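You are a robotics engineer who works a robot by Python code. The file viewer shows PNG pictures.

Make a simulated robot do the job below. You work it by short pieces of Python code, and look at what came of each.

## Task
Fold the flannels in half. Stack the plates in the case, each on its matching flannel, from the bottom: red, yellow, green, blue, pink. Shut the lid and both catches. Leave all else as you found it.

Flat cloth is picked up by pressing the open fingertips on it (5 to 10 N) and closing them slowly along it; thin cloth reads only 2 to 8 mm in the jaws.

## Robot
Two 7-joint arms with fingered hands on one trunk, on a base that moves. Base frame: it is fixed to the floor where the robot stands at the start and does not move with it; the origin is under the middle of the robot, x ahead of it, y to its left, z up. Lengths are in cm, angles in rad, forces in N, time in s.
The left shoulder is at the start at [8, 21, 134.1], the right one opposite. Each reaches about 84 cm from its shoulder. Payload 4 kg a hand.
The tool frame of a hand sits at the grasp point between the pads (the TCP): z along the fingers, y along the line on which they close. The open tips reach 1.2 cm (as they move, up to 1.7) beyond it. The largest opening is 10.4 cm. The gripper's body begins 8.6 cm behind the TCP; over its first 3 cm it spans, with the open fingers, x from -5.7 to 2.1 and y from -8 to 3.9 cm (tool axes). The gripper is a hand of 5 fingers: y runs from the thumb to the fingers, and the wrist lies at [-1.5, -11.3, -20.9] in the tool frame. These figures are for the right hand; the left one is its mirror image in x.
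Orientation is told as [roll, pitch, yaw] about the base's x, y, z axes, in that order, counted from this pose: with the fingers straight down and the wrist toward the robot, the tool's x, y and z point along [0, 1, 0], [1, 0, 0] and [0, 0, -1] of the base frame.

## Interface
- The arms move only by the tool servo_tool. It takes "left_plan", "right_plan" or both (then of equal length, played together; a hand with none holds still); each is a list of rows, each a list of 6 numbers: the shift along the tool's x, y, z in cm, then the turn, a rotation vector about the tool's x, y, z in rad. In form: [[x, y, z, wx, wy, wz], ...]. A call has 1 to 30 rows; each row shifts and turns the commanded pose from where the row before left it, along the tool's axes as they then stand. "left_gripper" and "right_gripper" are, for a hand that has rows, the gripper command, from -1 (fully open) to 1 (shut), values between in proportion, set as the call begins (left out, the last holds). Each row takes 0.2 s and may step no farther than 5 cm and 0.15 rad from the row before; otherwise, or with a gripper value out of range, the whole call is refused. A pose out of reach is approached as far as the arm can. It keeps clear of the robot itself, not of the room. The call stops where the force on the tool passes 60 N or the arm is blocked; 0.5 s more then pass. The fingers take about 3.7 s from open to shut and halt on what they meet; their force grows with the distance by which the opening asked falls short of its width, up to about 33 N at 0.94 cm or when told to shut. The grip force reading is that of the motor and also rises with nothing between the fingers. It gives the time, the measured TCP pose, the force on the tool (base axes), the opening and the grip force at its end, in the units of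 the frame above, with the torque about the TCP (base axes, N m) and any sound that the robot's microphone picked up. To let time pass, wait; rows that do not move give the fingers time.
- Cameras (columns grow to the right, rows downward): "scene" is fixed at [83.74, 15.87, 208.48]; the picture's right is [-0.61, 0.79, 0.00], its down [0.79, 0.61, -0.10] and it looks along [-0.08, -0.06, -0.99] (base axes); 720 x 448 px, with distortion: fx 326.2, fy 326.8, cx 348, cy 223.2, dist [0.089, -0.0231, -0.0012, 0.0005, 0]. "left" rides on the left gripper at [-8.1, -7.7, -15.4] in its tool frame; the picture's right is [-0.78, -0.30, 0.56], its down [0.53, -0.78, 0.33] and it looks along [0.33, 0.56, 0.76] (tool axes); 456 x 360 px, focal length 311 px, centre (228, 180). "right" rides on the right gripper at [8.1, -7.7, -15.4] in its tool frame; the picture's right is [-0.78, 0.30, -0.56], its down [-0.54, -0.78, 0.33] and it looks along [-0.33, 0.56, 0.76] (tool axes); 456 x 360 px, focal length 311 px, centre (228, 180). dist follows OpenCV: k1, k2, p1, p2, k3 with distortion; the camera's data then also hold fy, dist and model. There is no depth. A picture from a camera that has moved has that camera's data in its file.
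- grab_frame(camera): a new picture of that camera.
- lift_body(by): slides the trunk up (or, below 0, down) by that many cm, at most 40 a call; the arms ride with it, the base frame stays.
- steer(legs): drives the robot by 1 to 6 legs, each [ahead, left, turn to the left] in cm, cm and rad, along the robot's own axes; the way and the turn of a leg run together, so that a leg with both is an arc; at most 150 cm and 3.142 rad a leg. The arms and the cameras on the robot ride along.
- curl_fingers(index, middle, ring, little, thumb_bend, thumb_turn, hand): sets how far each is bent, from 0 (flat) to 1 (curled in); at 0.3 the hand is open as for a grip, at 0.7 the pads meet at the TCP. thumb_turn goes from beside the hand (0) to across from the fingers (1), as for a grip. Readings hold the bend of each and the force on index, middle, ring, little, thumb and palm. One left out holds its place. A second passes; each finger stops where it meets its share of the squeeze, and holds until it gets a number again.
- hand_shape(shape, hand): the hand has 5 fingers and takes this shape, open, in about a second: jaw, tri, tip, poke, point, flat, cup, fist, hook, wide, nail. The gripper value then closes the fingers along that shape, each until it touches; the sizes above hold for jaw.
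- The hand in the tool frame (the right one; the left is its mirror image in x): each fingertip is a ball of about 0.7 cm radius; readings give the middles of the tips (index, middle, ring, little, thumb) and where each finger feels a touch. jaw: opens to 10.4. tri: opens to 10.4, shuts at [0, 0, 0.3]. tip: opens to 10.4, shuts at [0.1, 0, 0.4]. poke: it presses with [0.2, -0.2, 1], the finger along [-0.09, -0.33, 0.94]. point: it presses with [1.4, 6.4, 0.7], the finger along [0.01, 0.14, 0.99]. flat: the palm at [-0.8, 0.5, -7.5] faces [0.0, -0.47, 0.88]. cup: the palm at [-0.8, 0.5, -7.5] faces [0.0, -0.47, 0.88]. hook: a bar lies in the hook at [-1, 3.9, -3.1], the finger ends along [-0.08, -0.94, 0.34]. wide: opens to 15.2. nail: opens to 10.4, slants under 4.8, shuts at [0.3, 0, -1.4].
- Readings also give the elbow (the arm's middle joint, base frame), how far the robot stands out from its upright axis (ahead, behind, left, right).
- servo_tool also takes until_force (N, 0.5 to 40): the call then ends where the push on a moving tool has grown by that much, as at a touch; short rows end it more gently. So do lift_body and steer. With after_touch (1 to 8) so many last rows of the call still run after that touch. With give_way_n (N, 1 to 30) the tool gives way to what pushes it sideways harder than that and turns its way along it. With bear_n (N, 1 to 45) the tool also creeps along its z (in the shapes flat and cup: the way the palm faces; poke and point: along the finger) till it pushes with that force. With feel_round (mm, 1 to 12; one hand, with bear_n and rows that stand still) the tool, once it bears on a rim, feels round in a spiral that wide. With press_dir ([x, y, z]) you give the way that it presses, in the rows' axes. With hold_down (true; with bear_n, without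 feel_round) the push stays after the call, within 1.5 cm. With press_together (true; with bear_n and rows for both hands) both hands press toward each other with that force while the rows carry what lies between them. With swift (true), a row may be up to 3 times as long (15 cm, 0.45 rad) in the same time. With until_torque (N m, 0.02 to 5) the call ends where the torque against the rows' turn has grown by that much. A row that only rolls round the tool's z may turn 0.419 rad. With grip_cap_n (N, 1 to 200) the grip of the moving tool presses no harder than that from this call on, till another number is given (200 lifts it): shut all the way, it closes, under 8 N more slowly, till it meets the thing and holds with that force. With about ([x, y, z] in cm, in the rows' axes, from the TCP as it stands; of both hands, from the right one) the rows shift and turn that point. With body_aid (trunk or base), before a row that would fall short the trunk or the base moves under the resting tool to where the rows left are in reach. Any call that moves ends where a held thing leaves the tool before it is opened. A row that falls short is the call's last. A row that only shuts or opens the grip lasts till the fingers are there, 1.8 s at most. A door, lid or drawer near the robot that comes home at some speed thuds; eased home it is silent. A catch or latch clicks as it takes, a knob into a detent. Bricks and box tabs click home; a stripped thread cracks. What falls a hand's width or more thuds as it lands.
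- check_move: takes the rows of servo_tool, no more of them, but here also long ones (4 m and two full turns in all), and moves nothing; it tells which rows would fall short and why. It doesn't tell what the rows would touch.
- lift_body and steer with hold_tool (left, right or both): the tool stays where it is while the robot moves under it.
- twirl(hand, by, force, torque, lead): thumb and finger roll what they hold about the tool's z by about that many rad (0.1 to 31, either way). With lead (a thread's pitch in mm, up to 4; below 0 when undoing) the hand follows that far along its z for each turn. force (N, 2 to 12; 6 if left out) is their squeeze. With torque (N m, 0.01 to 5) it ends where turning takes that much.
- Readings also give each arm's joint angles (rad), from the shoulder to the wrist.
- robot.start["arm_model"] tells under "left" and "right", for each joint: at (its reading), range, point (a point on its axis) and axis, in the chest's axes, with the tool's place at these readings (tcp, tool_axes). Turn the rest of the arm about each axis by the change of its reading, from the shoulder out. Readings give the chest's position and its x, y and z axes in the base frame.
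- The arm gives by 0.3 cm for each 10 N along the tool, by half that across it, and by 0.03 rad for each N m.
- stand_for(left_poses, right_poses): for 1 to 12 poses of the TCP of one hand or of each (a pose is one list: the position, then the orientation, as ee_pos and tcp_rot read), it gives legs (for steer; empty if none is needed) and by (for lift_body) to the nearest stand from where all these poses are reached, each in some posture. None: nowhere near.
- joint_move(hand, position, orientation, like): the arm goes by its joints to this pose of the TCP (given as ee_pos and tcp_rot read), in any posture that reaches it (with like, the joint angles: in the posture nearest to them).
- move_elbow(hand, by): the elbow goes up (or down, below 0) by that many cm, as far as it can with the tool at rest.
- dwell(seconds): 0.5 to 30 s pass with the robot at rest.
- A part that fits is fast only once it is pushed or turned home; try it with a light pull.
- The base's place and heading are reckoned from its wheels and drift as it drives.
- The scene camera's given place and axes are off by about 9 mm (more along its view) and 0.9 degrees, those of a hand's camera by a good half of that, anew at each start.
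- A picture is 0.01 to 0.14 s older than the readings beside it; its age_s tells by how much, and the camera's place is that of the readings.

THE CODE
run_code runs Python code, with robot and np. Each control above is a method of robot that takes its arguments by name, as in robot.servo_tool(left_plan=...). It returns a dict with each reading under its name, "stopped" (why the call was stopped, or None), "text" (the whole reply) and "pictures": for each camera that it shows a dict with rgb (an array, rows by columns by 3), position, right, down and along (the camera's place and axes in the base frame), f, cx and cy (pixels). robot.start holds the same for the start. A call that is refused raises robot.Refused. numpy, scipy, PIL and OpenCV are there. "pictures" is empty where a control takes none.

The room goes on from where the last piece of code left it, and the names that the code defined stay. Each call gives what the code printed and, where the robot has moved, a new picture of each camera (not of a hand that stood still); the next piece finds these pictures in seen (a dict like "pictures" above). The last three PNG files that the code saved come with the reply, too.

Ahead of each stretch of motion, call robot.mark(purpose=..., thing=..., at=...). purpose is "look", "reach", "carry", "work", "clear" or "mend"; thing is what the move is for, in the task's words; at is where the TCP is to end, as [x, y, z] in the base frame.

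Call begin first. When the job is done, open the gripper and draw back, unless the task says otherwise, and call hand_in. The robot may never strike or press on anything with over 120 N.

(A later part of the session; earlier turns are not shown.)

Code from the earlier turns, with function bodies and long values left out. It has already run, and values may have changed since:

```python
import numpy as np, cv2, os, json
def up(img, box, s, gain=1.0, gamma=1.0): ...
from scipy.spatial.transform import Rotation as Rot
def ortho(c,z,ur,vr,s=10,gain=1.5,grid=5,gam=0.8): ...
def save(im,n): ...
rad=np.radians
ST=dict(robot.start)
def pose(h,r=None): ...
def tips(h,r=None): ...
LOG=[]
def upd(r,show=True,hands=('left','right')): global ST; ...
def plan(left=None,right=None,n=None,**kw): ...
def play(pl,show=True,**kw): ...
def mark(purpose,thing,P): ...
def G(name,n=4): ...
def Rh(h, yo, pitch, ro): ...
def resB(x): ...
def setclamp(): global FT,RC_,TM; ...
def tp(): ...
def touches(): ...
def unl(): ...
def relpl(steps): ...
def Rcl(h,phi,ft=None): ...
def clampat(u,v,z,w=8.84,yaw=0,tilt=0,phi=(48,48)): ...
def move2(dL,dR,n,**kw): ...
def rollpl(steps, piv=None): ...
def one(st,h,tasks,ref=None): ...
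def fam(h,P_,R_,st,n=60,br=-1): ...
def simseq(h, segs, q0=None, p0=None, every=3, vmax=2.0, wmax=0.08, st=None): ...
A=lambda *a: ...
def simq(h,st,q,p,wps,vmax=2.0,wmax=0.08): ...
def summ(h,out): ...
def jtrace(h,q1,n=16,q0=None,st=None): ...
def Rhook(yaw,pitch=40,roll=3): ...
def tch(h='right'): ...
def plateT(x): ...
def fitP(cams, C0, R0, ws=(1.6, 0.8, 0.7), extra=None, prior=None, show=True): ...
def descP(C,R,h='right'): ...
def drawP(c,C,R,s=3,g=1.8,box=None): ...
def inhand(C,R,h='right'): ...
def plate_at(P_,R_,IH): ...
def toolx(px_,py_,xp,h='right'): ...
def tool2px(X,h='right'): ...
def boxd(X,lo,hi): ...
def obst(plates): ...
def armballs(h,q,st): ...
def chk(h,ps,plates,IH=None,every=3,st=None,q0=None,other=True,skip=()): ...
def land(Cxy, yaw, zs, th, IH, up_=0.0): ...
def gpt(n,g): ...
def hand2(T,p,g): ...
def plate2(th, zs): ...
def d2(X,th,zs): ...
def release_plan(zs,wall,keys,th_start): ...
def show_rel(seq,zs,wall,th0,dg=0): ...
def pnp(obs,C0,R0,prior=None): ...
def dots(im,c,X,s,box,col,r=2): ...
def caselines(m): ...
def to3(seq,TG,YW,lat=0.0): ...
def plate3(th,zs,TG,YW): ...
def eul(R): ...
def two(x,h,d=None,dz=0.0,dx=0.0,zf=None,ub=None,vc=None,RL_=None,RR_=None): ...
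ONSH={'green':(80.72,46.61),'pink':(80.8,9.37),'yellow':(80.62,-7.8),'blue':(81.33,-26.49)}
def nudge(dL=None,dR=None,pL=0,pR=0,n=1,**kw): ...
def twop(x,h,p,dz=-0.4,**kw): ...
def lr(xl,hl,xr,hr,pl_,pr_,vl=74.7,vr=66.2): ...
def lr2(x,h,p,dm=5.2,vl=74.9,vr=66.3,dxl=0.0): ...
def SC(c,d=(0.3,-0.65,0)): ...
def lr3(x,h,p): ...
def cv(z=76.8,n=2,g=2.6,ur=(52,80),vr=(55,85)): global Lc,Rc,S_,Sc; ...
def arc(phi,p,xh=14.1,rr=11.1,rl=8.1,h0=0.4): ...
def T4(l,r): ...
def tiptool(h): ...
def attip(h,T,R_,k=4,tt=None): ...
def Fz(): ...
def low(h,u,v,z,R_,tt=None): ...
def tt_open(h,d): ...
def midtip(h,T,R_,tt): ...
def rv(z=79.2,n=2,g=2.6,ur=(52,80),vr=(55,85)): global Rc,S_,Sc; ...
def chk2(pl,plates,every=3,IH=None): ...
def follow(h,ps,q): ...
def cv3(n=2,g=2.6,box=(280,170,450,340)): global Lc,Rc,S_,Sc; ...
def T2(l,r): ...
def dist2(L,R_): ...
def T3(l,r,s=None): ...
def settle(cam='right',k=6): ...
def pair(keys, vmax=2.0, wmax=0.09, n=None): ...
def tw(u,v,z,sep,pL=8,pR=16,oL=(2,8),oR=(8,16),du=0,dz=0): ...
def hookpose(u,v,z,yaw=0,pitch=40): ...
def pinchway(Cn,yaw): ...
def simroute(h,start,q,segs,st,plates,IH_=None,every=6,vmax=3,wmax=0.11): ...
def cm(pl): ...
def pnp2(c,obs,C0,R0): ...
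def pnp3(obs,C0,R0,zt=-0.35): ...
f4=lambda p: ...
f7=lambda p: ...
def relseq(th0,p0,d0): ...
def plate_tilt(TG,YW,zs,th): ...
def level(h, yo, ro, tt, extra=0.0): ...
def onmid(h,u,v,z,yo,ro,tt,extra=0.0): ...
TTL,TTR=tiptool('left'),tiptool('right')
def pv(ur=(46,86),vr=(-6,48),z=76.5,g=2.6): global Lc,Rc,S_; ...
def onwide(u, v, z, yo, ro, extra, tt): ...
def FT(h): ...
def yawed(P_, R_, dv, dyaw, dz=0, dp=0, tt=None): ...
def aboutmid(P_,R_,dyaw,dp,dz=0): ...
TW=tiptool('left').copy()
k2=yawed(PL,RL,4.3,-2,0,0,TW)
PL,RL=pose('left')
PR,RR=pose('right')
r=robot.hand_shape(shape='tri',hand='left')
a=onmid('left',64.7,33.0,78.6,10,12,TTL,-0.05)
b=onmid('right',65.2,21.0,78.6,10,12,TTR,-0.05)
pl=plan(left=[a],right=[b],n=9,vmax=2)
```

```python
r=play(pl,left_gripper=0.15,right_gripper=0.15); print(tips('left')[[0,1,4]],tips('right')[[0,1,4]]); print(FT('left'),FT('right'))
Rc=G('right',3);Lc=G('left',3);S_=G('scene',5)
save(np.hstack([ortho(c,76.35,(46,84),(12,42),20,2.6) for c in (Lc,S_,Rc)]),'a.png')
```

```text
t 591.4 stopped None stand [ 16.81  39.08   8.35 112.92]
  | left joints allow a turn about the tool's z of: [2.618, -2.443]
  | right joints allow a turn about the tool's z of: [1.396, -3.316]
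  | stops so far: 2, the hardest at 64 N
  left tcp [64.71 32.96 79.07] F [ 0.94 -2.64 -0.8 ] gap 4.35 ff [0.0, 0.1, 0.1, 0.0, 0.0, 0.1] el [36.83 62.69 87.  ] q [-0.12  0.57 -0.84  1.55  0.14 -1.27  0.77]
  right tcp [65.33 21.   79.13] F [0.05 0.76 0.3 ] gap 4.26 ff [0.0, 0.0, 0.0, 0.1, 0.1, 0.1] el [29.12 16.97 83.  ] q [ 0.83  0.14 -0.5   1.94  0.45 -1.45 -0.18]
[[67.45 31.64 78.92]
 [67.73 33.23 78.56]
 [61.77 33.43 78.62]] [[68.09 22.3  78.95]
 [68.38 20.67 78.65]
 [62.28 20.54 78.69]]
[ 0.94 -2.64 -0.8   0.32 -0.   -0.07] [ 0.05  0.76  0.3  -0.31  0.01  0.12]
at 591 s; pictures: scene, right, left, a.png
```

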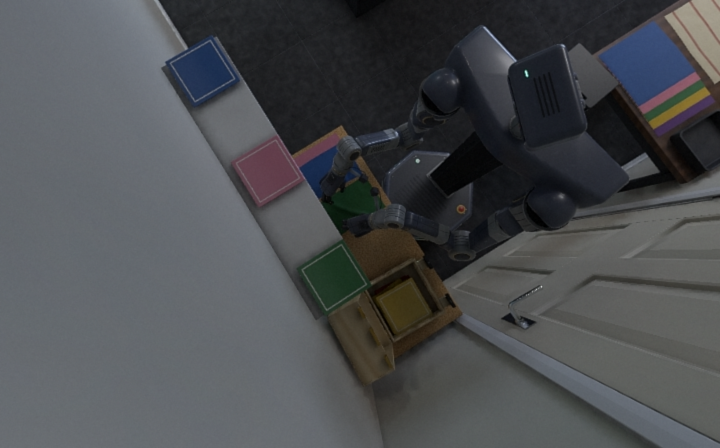

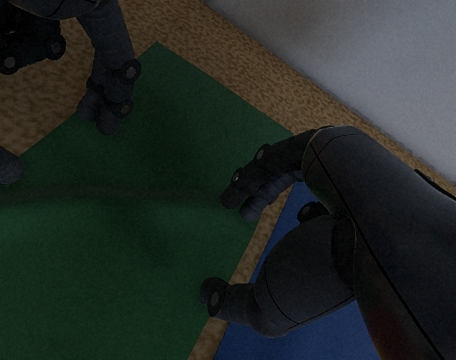

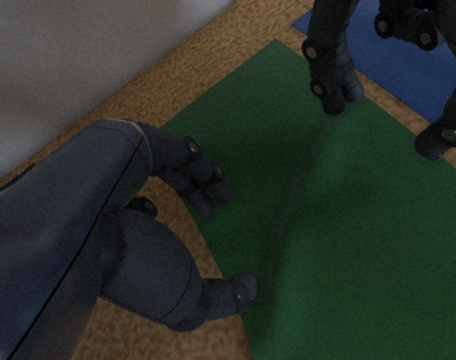

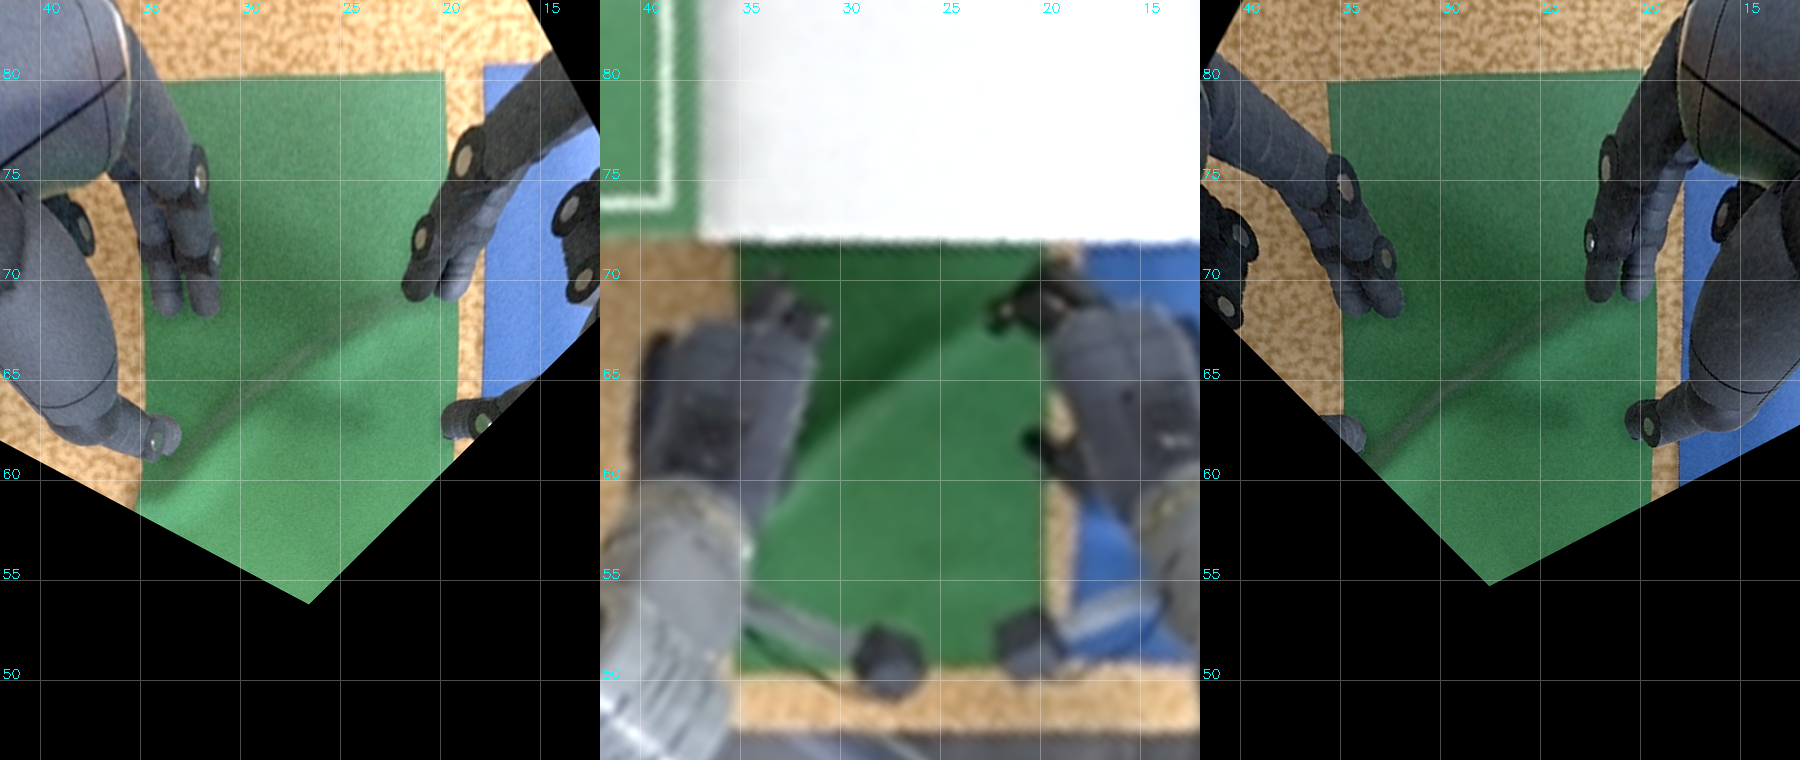

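```python
print(len(LOG))
prev=None
for i,r_ in enumerate(LOG):
    try:
        for h in ('left','right'):
            tp=np.array(r_[h+'_fingertips']); P_,R_=pose(h,r_); T=P_+tp@R_.T
            if T[[0,1,4],2].min()<77.6 and r_['time']<560:
                print(i,r_['time'],h[0],'gap',r_[h+'_finger_gap'],'gf',r_[h+'_finger_force'],'Fz',r_[h+'_wrist_force'][2],'z',T[[0,1,4],2].round(2),'eul',np.round(eul(R_),1))
    except Exception as e: pass
```

```text
214
5 14.6 r gap 4.01 gf 1.2 Fz 1.1 z [78.52 76.93 83.97] eul [-66  43  33]
6 18.1 r gap 4.01 gf 2.2 Fz 3.2 z [78.52 76.88 83.98] eul [-66  42  33]
9 25.2 l gap 3.97 gf 0.1 Fz 1.2 z [76.86 76.88 76.98] eul [4 0 0]
10 25.9 l gap 4.01 gf 0.2 Fz 4.6 z [76.84 76.85 76.95] eul [4 0 0]
11 30.3 l gap 0.13 gf 33.5 Fz 4.7 z [76.82 77.4  77.26] eul [4 0 0]
15 44.8 l gap 3.67 gf 0.1 Fz -0.1 z [78.72 78.94 77.2 ] eul [  0 -20   0]
22 68.0 l gap 2.53 gf 7.7 Fz 0.5 z [76.93 82.16 77.16] eul [6 1 0]
23 69.7 l gap 2.38 gf 0.0 Fz 6.9 z [76.79 81.95 76.89] eul [6 1 0]
24 73.0 l gap 0.0 gf 13.8 Fz 5.5 z [76.9  83.21 77.09] eul [6 1 0]
37 109.5 l gap 3.63 gf 0.0 Fz 0.3 z [77.3  77.36 77.38] eul [-5  0  0]
38 113.2 l gap 0.0 gf 33.0 Fz 3.7 z [77.32 77.16 77.29] eul [-5  0  0]
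42 123.2 l gap 3.69 gf 0.0 Fz 2.7 z [77.38 77.49 77.67] eul [-110    1    4]
43 126.8 l gap 0.0 gf 33.3 Fz 3.3 z [77.52 77.56 77.63] eul [-110    1    4]
115 336.7 l gap 4.35 gf 0.1 Fz 4.4 z [77.31 77.04 76.97] eul [-16  -2 -14]
115 336.7 r gap 4.2 gf 0.1 Fz 0.3 z [77.62 77.49 77.5 ] eul [ 6 -2  8]
116 338.3 l gap 4.28 gf 0.1 Fz 6.3 z [77.29 76.8  77.13] eul [-16   0 -14]
116 338.3 r gap 4.26 gf 0.0 Fz 3.2 z [77.27 77.2  77.28] eul [ 6 -1  8]
117 343.7 l gap 0.0 gf 13.7 Fz 7.2 z [77.48 76.87 77.33] eul [-17   0 -14]
117 343.7 r gap 0.13 gf 13.8 Fz 1.7 z [77.28 77.24 77.23] eul [ 6 -1  8]
119 352.4 l gap 5.57 gf 0.1 Fz 3.9 z [77.23 76.99 76.88] eul [ 5 -3 -7]
120 357.7 l gap 0.08 gf 13.8 Fz 5.5 z [77.34 77.06 76.99] eul [  6 -11  -7]
at 591 s; pictures: none, as the robot has not moved
```

```python
TTL=tiptool('left').copy(); TTR=tiptool('right').copy()
def both_down(uL,vL,uR,vR,z,zR=None,ex=-0.14): return onmid('left',uL,vL,z,10,12,TTL,ex),onmid('right',uR,vR,z if zR is None else zR,10,12,TTR,ex)
a1,b1=both_down(64.95,33.0,65.45,21.05,77.5); a2,b2=both_down(64.95,33.0,65.45,21.05,76.82)
print(eul(a2[1]),eul(b2[1]),dist2(a2,b2))
r=play(plan(left=[a1],right=[b1],n=2),show=False); fL0,fR0=FT('left'),FT('right')
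r=play(plan(left=[a2],right=[b2],n=3),show=False); print(FT('left')-fL0,FT('right')-fR0); print(tips('left')[[0,1,4]],tips('right')[[0,1,4]])
```

```text
[-10  -1 -12] [10 -1 12] (np.float64(1.4399766093300252), np.float64(45.98559742970158))
[ 0.73 -1.44  2.5   0.34  0.1   0.08] [-0.18 -0.38  1.9  -0.16  0.07  0.09]
[[67.71 31.68 77.22]
 [67.99 33.28 76.86]
 [62.02 33.47 76.98]] [[68.28 22.33 77.24]
 [68.58 20.71 76.94]
 [62.49 20.52 77.11]]
at 593 s; pictures: scene, right, left
```

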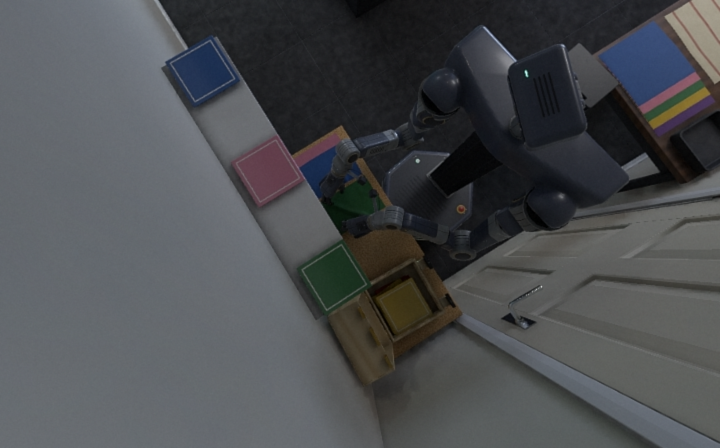

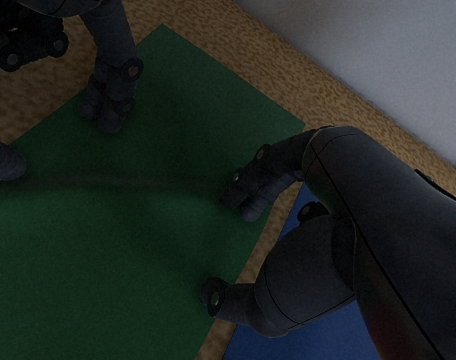

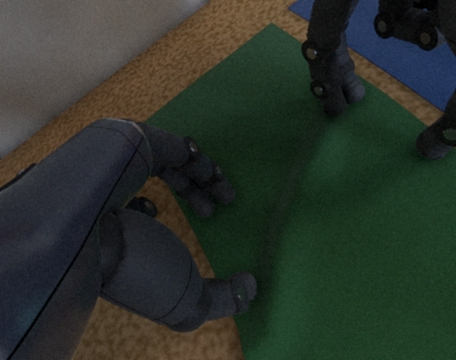

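```python
mark('work','green flannel',A(65.2,27,77.3))
r=nudge(dL=(0,0,-0.1),dR=(0,0,-0.15),n=1,show=False); print(FT('left')-fL0,FT('right')-fR0)
r=nudge(dL=(0,0,0),dR=(0,0,0),n=4,left_gripper=0.55,right_gripper=0.55,grip_cap_n=14); print(FT('left')-fL0,FT('right')-fR0); print(tips('left')[[0,1,4]],tips('right')[[0,1,4]])
def pv2(ur=(46,84),vr=(12,42),z=76.35):
    global Rc,Lc,S_
    Rc=G('right',2);Lc=G('left',2);S_=G('scene',4)
    save(np.hstack([ortho(c,z,ur,vr,20,2.6) for c in (Lc,S_,Rc)]),'a.png')
    save(np.hstack([up(Lc['rgb'],(0,0,456,360),2,2.6,0.75),up(Rc['rgb'],(0,0,456,360),2,2.6,0.75)]),'b.png')
pv2()
```

```text
[ 0.89 -0.42  4.1   0.3   0.1   0.09] [-0.3  -0.96  3.6  -0.12 -0.05  0.14]
t 595.0 stopped stopped in row 1 (left hand): the held thing left the tool; the commanded pose is now the measured one stand [ 16.81  39.08   8.35 112.91]
  | left joints allow a turn about the tool's z of: [2.443, -2.269]
  | right joints allow a turn about the tool's z of: [1.396, -3.316]
  | stops so far: 2, the hardest at 64 N
  | stopped in row 1 (left hand): the held thing left the tool; the commanded pose is now the measured one
  left tcp [64.95 33.03 77.24] F [ 0.05 -0.73  3.5 ] gap 2.28 ff [0.1, 0.1, 0.0, 0.0, 0.0, 0.0] el [36.38 62.74 86.7 ] q [-0.12  0.55 -0.84  1.5   0.14 -1.22  0.76]
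  right tcp [65.55 21.04 77.27] F [-0.23  0.34  0.7 ] gap 2.51 ff [0.0, 0.0, 0.0, 0.0, 0.1, 0.0] el [28.83 17.18 82.9 ] q [ 0.82  0.13 -0.5   1.89  0.44 -1.42 -0.21]
[-1.1  -0.18  4.    0.37  0.11 -0.02] [-0.48 -1.02  0.1   0.23 -0.1   0.12]
[[66.65 31.88 77.12]
 [66.62 33.52 76.91]
 [63.54 33.25 77.  ]] [[66.43 21.94 77.38]
 [67.54 20.56 76.84]
 [64.74 21.   77.39]]
at 595 s; pictures: scene, right, left, a.png, b.png
```

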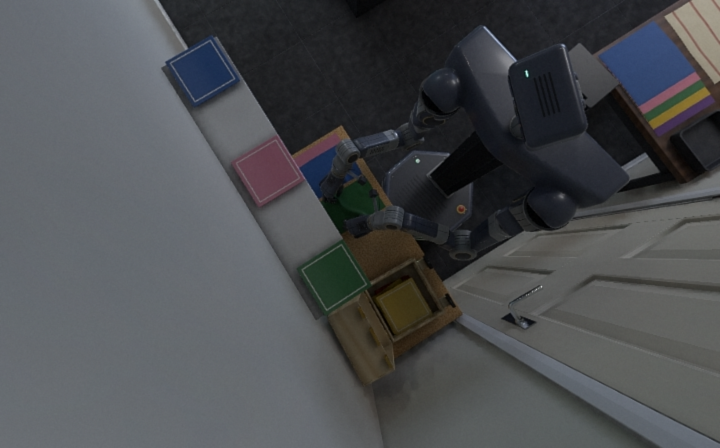

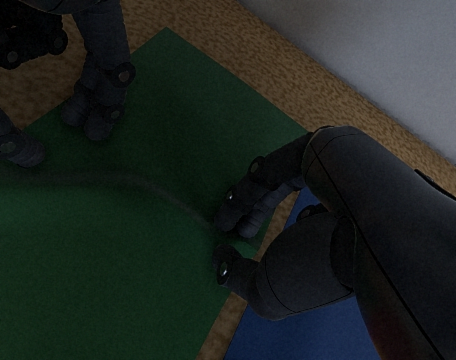

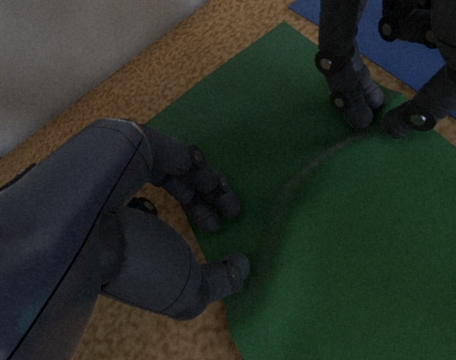

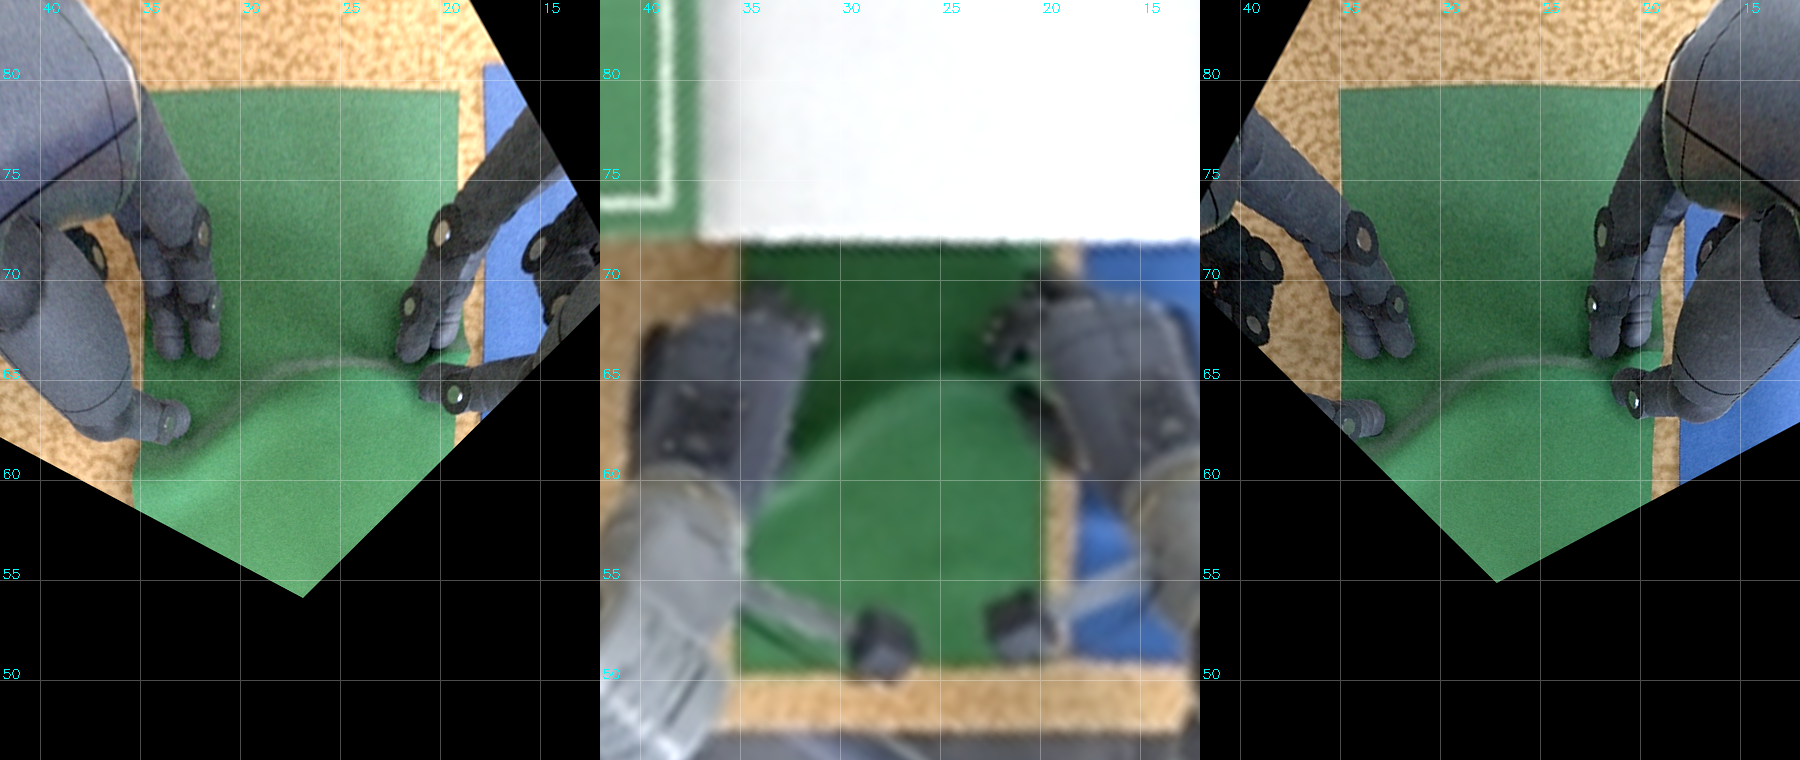

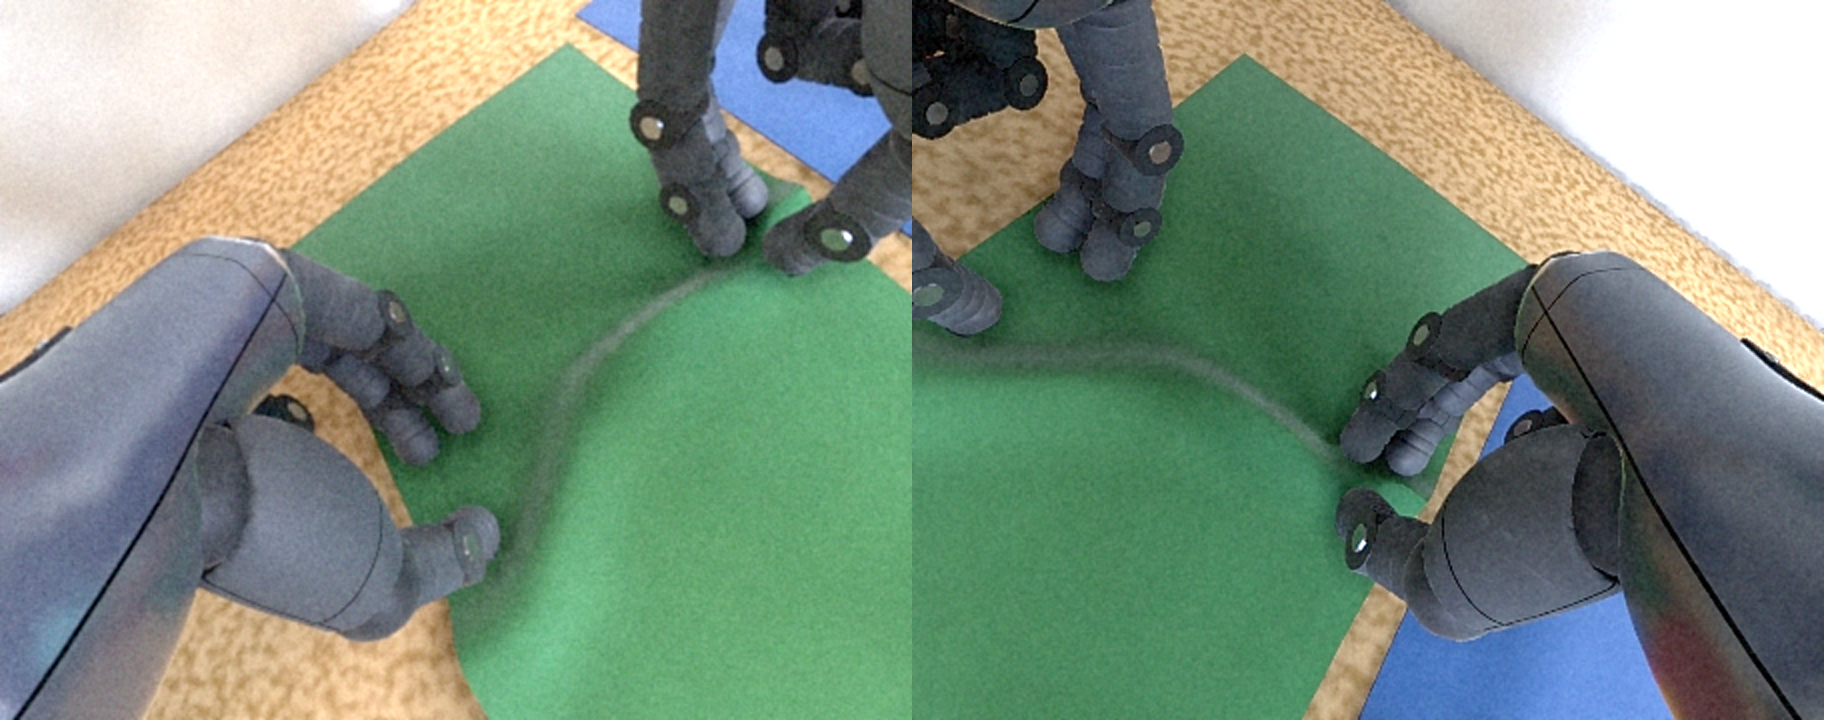

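```python
for h in ('left','right'):
    print(h, tiptool(h)[[0,1,4]].round(2).tolist(), eul(pose(h)[1]))
    rows=[]
    for i,r_ in enumerate(LOG):
        if r_.get(h+'_shape')=='tri' and h+'_fingertips' in r_:
            tp=np.array(r_[h+'_fingertips']); P_,R_=pose(h,r_); T=P_+tp@R_.T
            if T[[0,1,4],2].min()>78 and r_[h+'_finger_gap']<7: rows.append(np.r_[r_[h+'_finger_gap'],r_[h+'_finger_force'],tp[0],tp[1],tp[4]])
    rows=np.array(rows)
    for lo,hi in ((-1,0.5),(0.5,1.5),(1.5,2.2),(2.2,3),(3,3.9),(3.9,4.8),(4.8,7)):
        m=(rows[:,0]>=lo)&(rows[:,0]<hi)
        if m.any(): print(m.sum(),rows[m].mean(0).round(2).tolist())
for i in (117,120):
    print([np.array(LOG[i][h+'_fingertips'])[[0,1,4]].tolist() for h in ('left','right')])
```

```text
left [[-0.78, 1.88, 0.34], [0.84, 1.55, 0.19], [0.02, -1.43, 0.21]] [-10  -1 -12]
66 [0.01, 15.44, -0.94, 0.12, 0.37, 0.88, 0.12, 0.46, -0.01, -0.75, 0.32]
1 [0.53, 0.6, -0.78, 0.85, 0.35, 0.85, 0.69, 0.38, 0.02, -0.87, 0.21]
8 [2.88, 0.05, -0.94, 2.14, 0.38, 0.91, 2.17, 0.39, 0.01, -2.21, 0.29]
2 [3.47, 0.3, -0.93, 2.44, 0.36, 0.9, 2.48, 0.33, 0.05, -2.5, 0.28]
27 [4.4, 0.06, -0.84, 2.91, 0.36, 0.91, 2.96, 0.39, 0.07, -3.01, 0.28]
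13 [6.23, 0.06, -0.83, 3.82, 0.41, 0.79, 3.79, 0.4, 0.02, -3.9, 0.26]
right [[0.73, 1.03, 0.06], [-0.9, 1.87, 0.27], [0.13, -0.8, -0.11]] [10 -1 12]
51 [0.02, 15.97, 0.89, 0.28, 0.37, -0.89, 0.7, 0.39, 0.0, -0.76, 0.29]
7 [0.84, 0.07, 0.9, 1.09, 0.37, -0.86, 1.14, 0.42, 0.01, -1.19, 0.29]
4 [2.6, 0.05, 0.85, 1.98, 0.42, -0.86, 1.95, 0.38, 0.02, -2.02, 0.31]
19 [3.23, 0.04, 0.88, 2.33, 0.41, -0.89, 2.3, 0.42, 0.01, -2.4, 0.32]
40 [4.38, 0.05, 0.8, 2.93, 0.42, -0.91, 2.95, 0.4, -0.0, -3.08, 0.33]
7 [6.01, 0.09, 0.92, 3.84, 0.4, -0.86, 3.81, 0.41, -0.02, -3.81, 0.27]
[[[-0.96, -0.07, 0.33], [0.84, 0.77, 0.52], [0.1, 0.08, 0.22]], [[0.89, 0.25, 0.44], [-0.86, 1.34, 0.25], [0.0, -0.89, 0.35]]]
[[[-0.77, -0.35, 0.14], [1.15, -0.49, 0.16], [-0.14, -1.46, 0.21]], [[0.87, 0.32, 0.42], [-0.93, 1.05, 0.18], [0.0, -0.89, 0.35]]]
at 595 s; pictures: none, as the robot has not moved
```

```python
mark('mend','green flannel',A(64.9,27,77.3))
r=nudge(dL=(0,0,0.7),dR=(0,0,1.2),n=1,show=False)
a1,b1=both_down(64.6,33.0,65.2,21.05,77.7,78.2,ex=-0.07)
r=play(plan(left=[a1],right=[b1],n=6),show=False,left_gripper=0.15,right_gripper=0.1,grip_cap_n=200)
print(tips('left')[[0,1,4]],tips('right')[[0,1,4]])
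TTL=tiptool('left').copy(); TTR=tiptool('right').copy()
a1,b1=both_down(64.6,33.0,65.2,21.05,77.4,ex=-0.07)
r=play(plan(left=[a1],right=[b1],n=1),show=False); fL0,fR0=FT('left'),FT('right')
a2,b2=both_down(64.6,33.0,65.2,21.05,76.76,76.72,ex=-0.07)
r=play(plan(left=[a2],right=[b2],n=3),show=False); print(FT('left')-fL0,FT('right')-fR0); print(tips('left')[[0,1,4]],tips('right')[[0,1,4]])
pv2()
```

```text
[[67.24 31.62 78.04]
 [67.55 33.2  77.73]
 [61.6  33.52 77.75]] [[68.08 22.5  78.51]
 [68.39 20.85 78.26]
 [62.18 20.52 78.34]]
[-0.07 -0.98  3.8   0.34  0.06  0.  ] [ 0.28 -1.07  3.5   0.1   0.13  0.17]
[[67.34 31.68 77.22]
 [67.71 33.29 76.93]
 [61.67 33.53 76.93]] [[68.09 22.38 77.15]
 [68.39 20.74 76.91]
 [62.18 20.45 77.  ]]
at 599 s; pictures: scene, right, left, a.png, b.png
```

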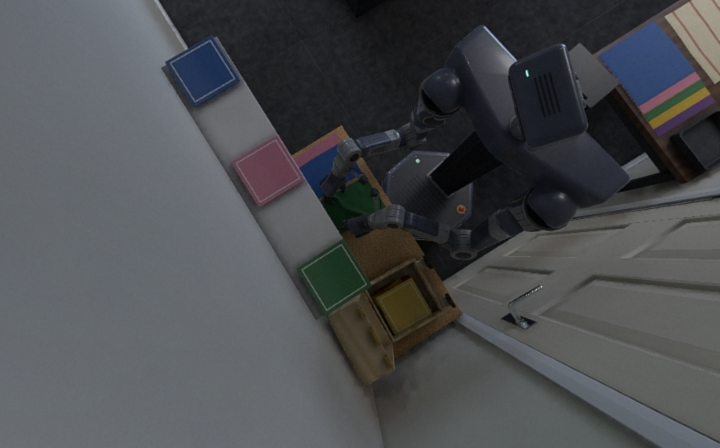

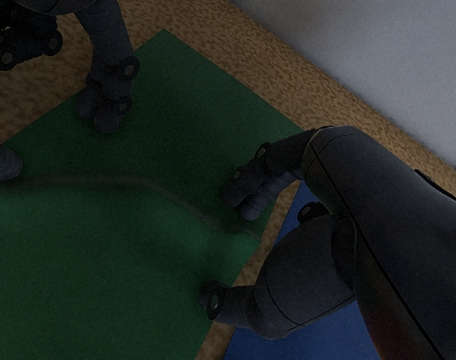

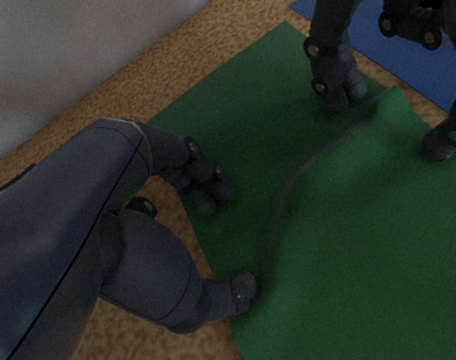

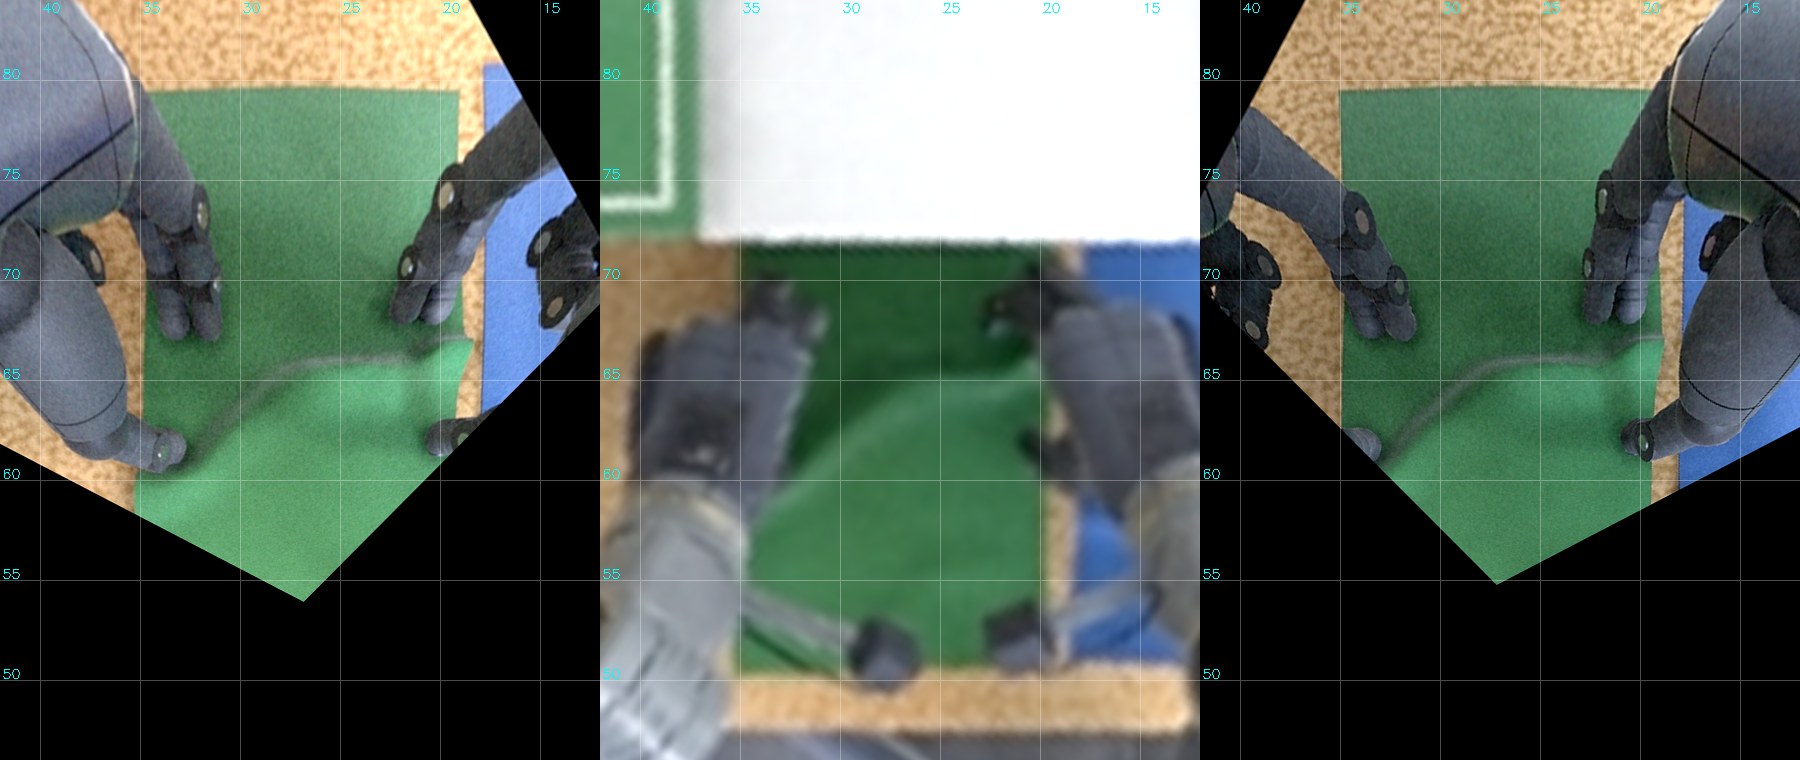

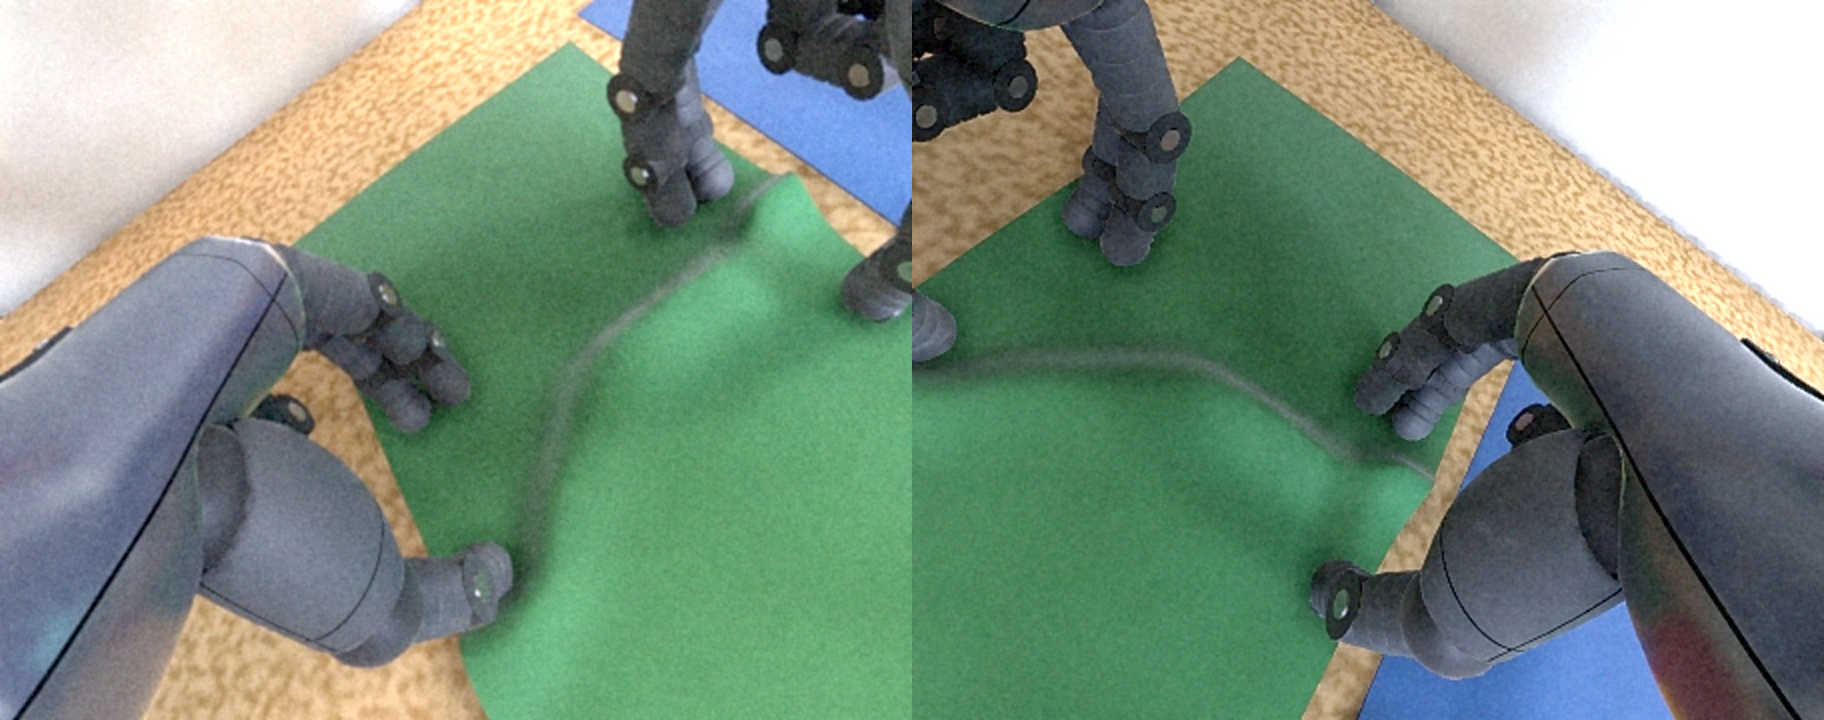

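```python
mark('work','green flannel',A(65.2,21,77.2))
PR,RR=pose('right')
ps=[(PR+A(0,0,-d),RR@Rot.from_rotvec([-rad(p),0,0]).as_matrix()) for d,p in zip([0.08,0.11,0.14,0.17,0.2,0.22,0.24,0.24,0.24,0.24,0.24,0.24],[0.2,0.5,0.9,1.3,1.8,2.3,2.8,3,3,3,3,3.01])]
r=play({'right':ps},right_gripper=1.0,grip_cap_n=14); print(FT('right')-fR0); print(tips('right')[[0,1,4]],ST['right_finger_force']); pv2()
```

```text
t 602.3 stopped None stand [ 16.82  39.08   8.35 112.92]
  | right joints allow a turn about the tool's z of: [1.571, -3.316]
  | stops so far: 2, the hardest at 64 N
  right tcp [65.22 21.03 77.32] F [-1.64 -0.16  8.6 ] gap 0.1 ff [0.0, 0.0, 0.0, 0.0, 0.0, 0.0] el [27.11 18.67 82.9 ] q [ 0.84  0.05 -0.47  1.93  0.44 -1.34 -0.27]
[-1.3  -1.1   8.2   0.18  0.12 -0.06]
[[64.87 21.82 77.19]
 [65.3  20.15 77.03]
 [63.81 20.96 76.9 ]] 14.2
at 602 s; pictures: scene, right, a.png, b.png
```

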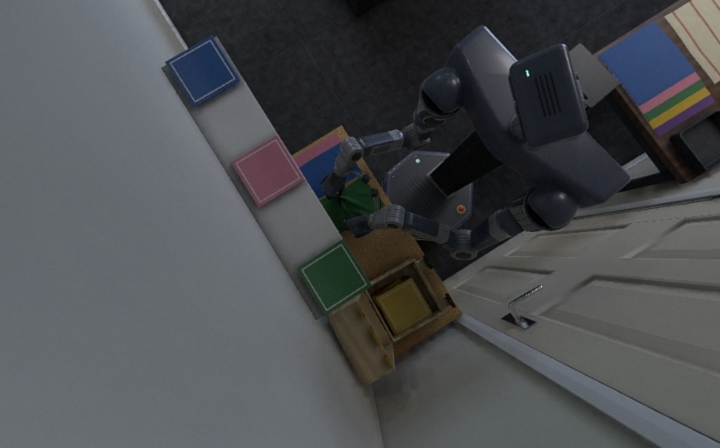

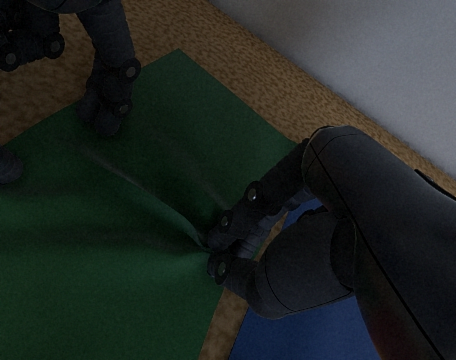

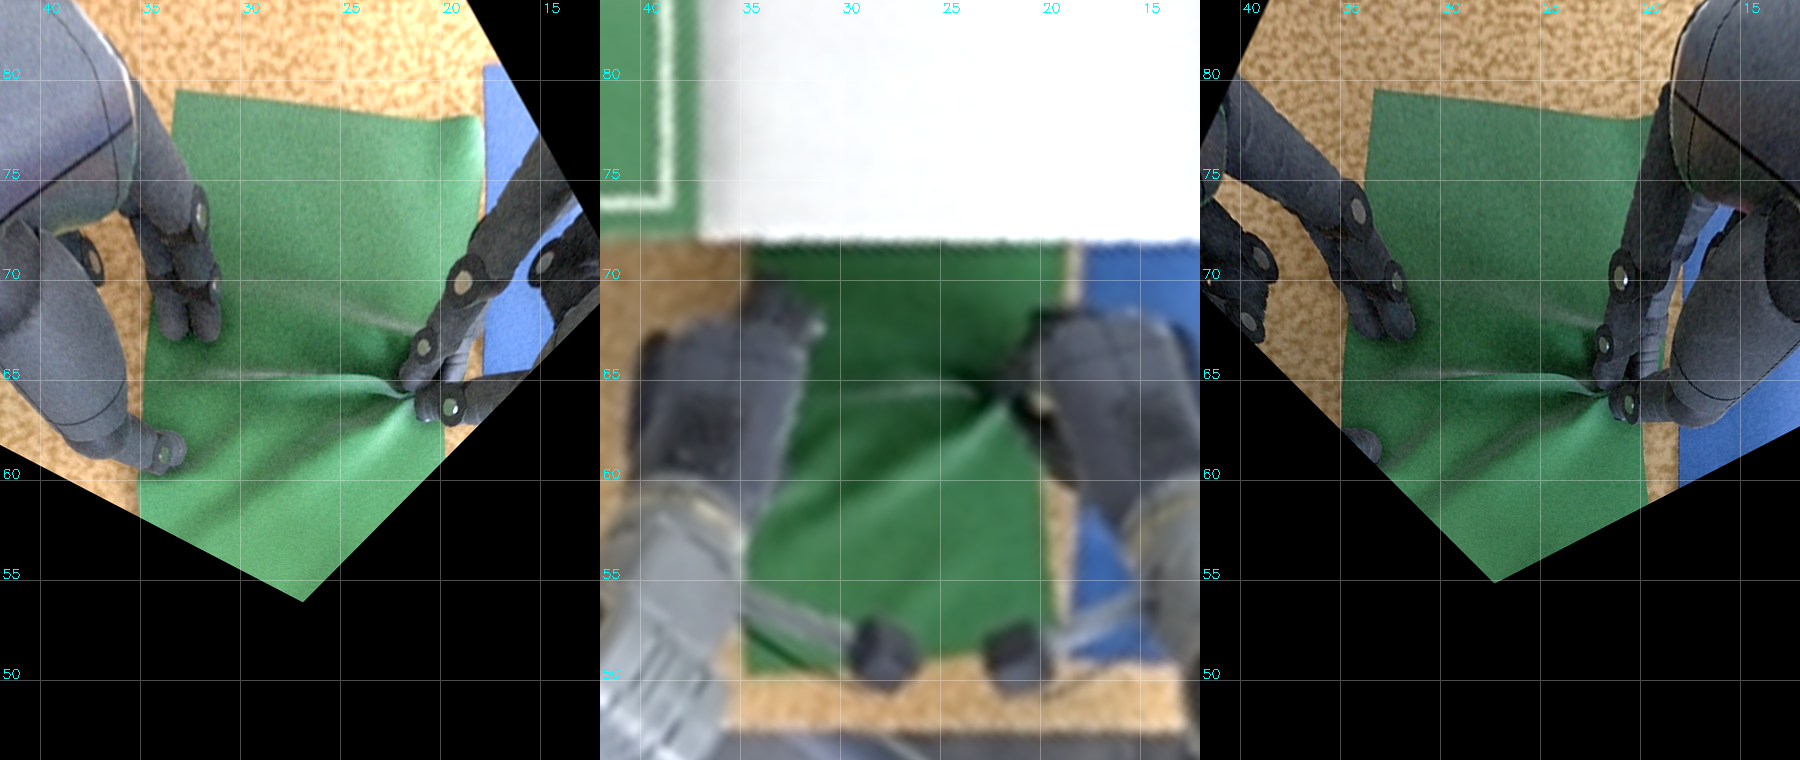

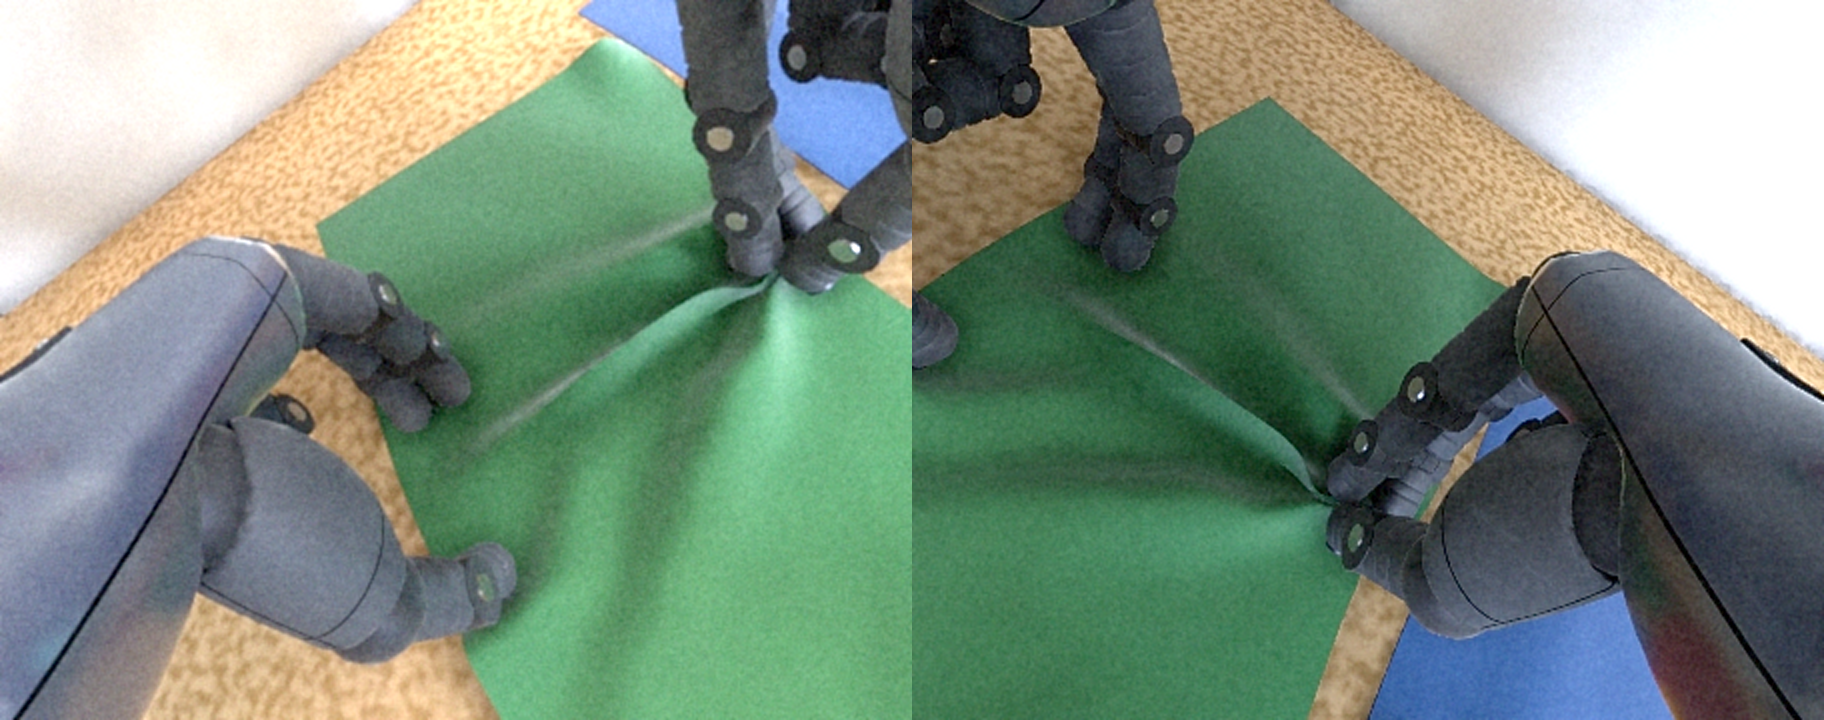

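```python
r=nudge(dR=(0.4,0,2.2),pR=2,n=4); print(tips('right')[[0,1,4]]); pv2()
```

```text
t 604.4 stopped stopped in row 4 (right hand): the held thing left the tool; the commanded pose is now the measured one stand [ 16.81  39.08   8.35 112.91]
  | right joints allow a turn about the tool's z of: [1.396, -3.491]
  | stops so far: 2, the hardest at 64 N
  | stopped in row 4 (right hand): the held thing left the tool; the commanded pose is now the measured one
  right tcp [65.67 20.95 79.15] F [-1.08  0.04 -1.4 ] gap 0.0 ff [0.1, 0.0, 0.0, 0.0, 0.1, 0.0] el [27.56 18.31 82.9 ] q [ 0.83  0.07 -0.47  1.97  0.45 -1.36 -0.24]
[[65.55 21.91 79.05]
 [65.73 19.99 78.75]
 [65.04 20.86 78.92]]
at 604 s; pictures: scene, right, a.png, b.png
```

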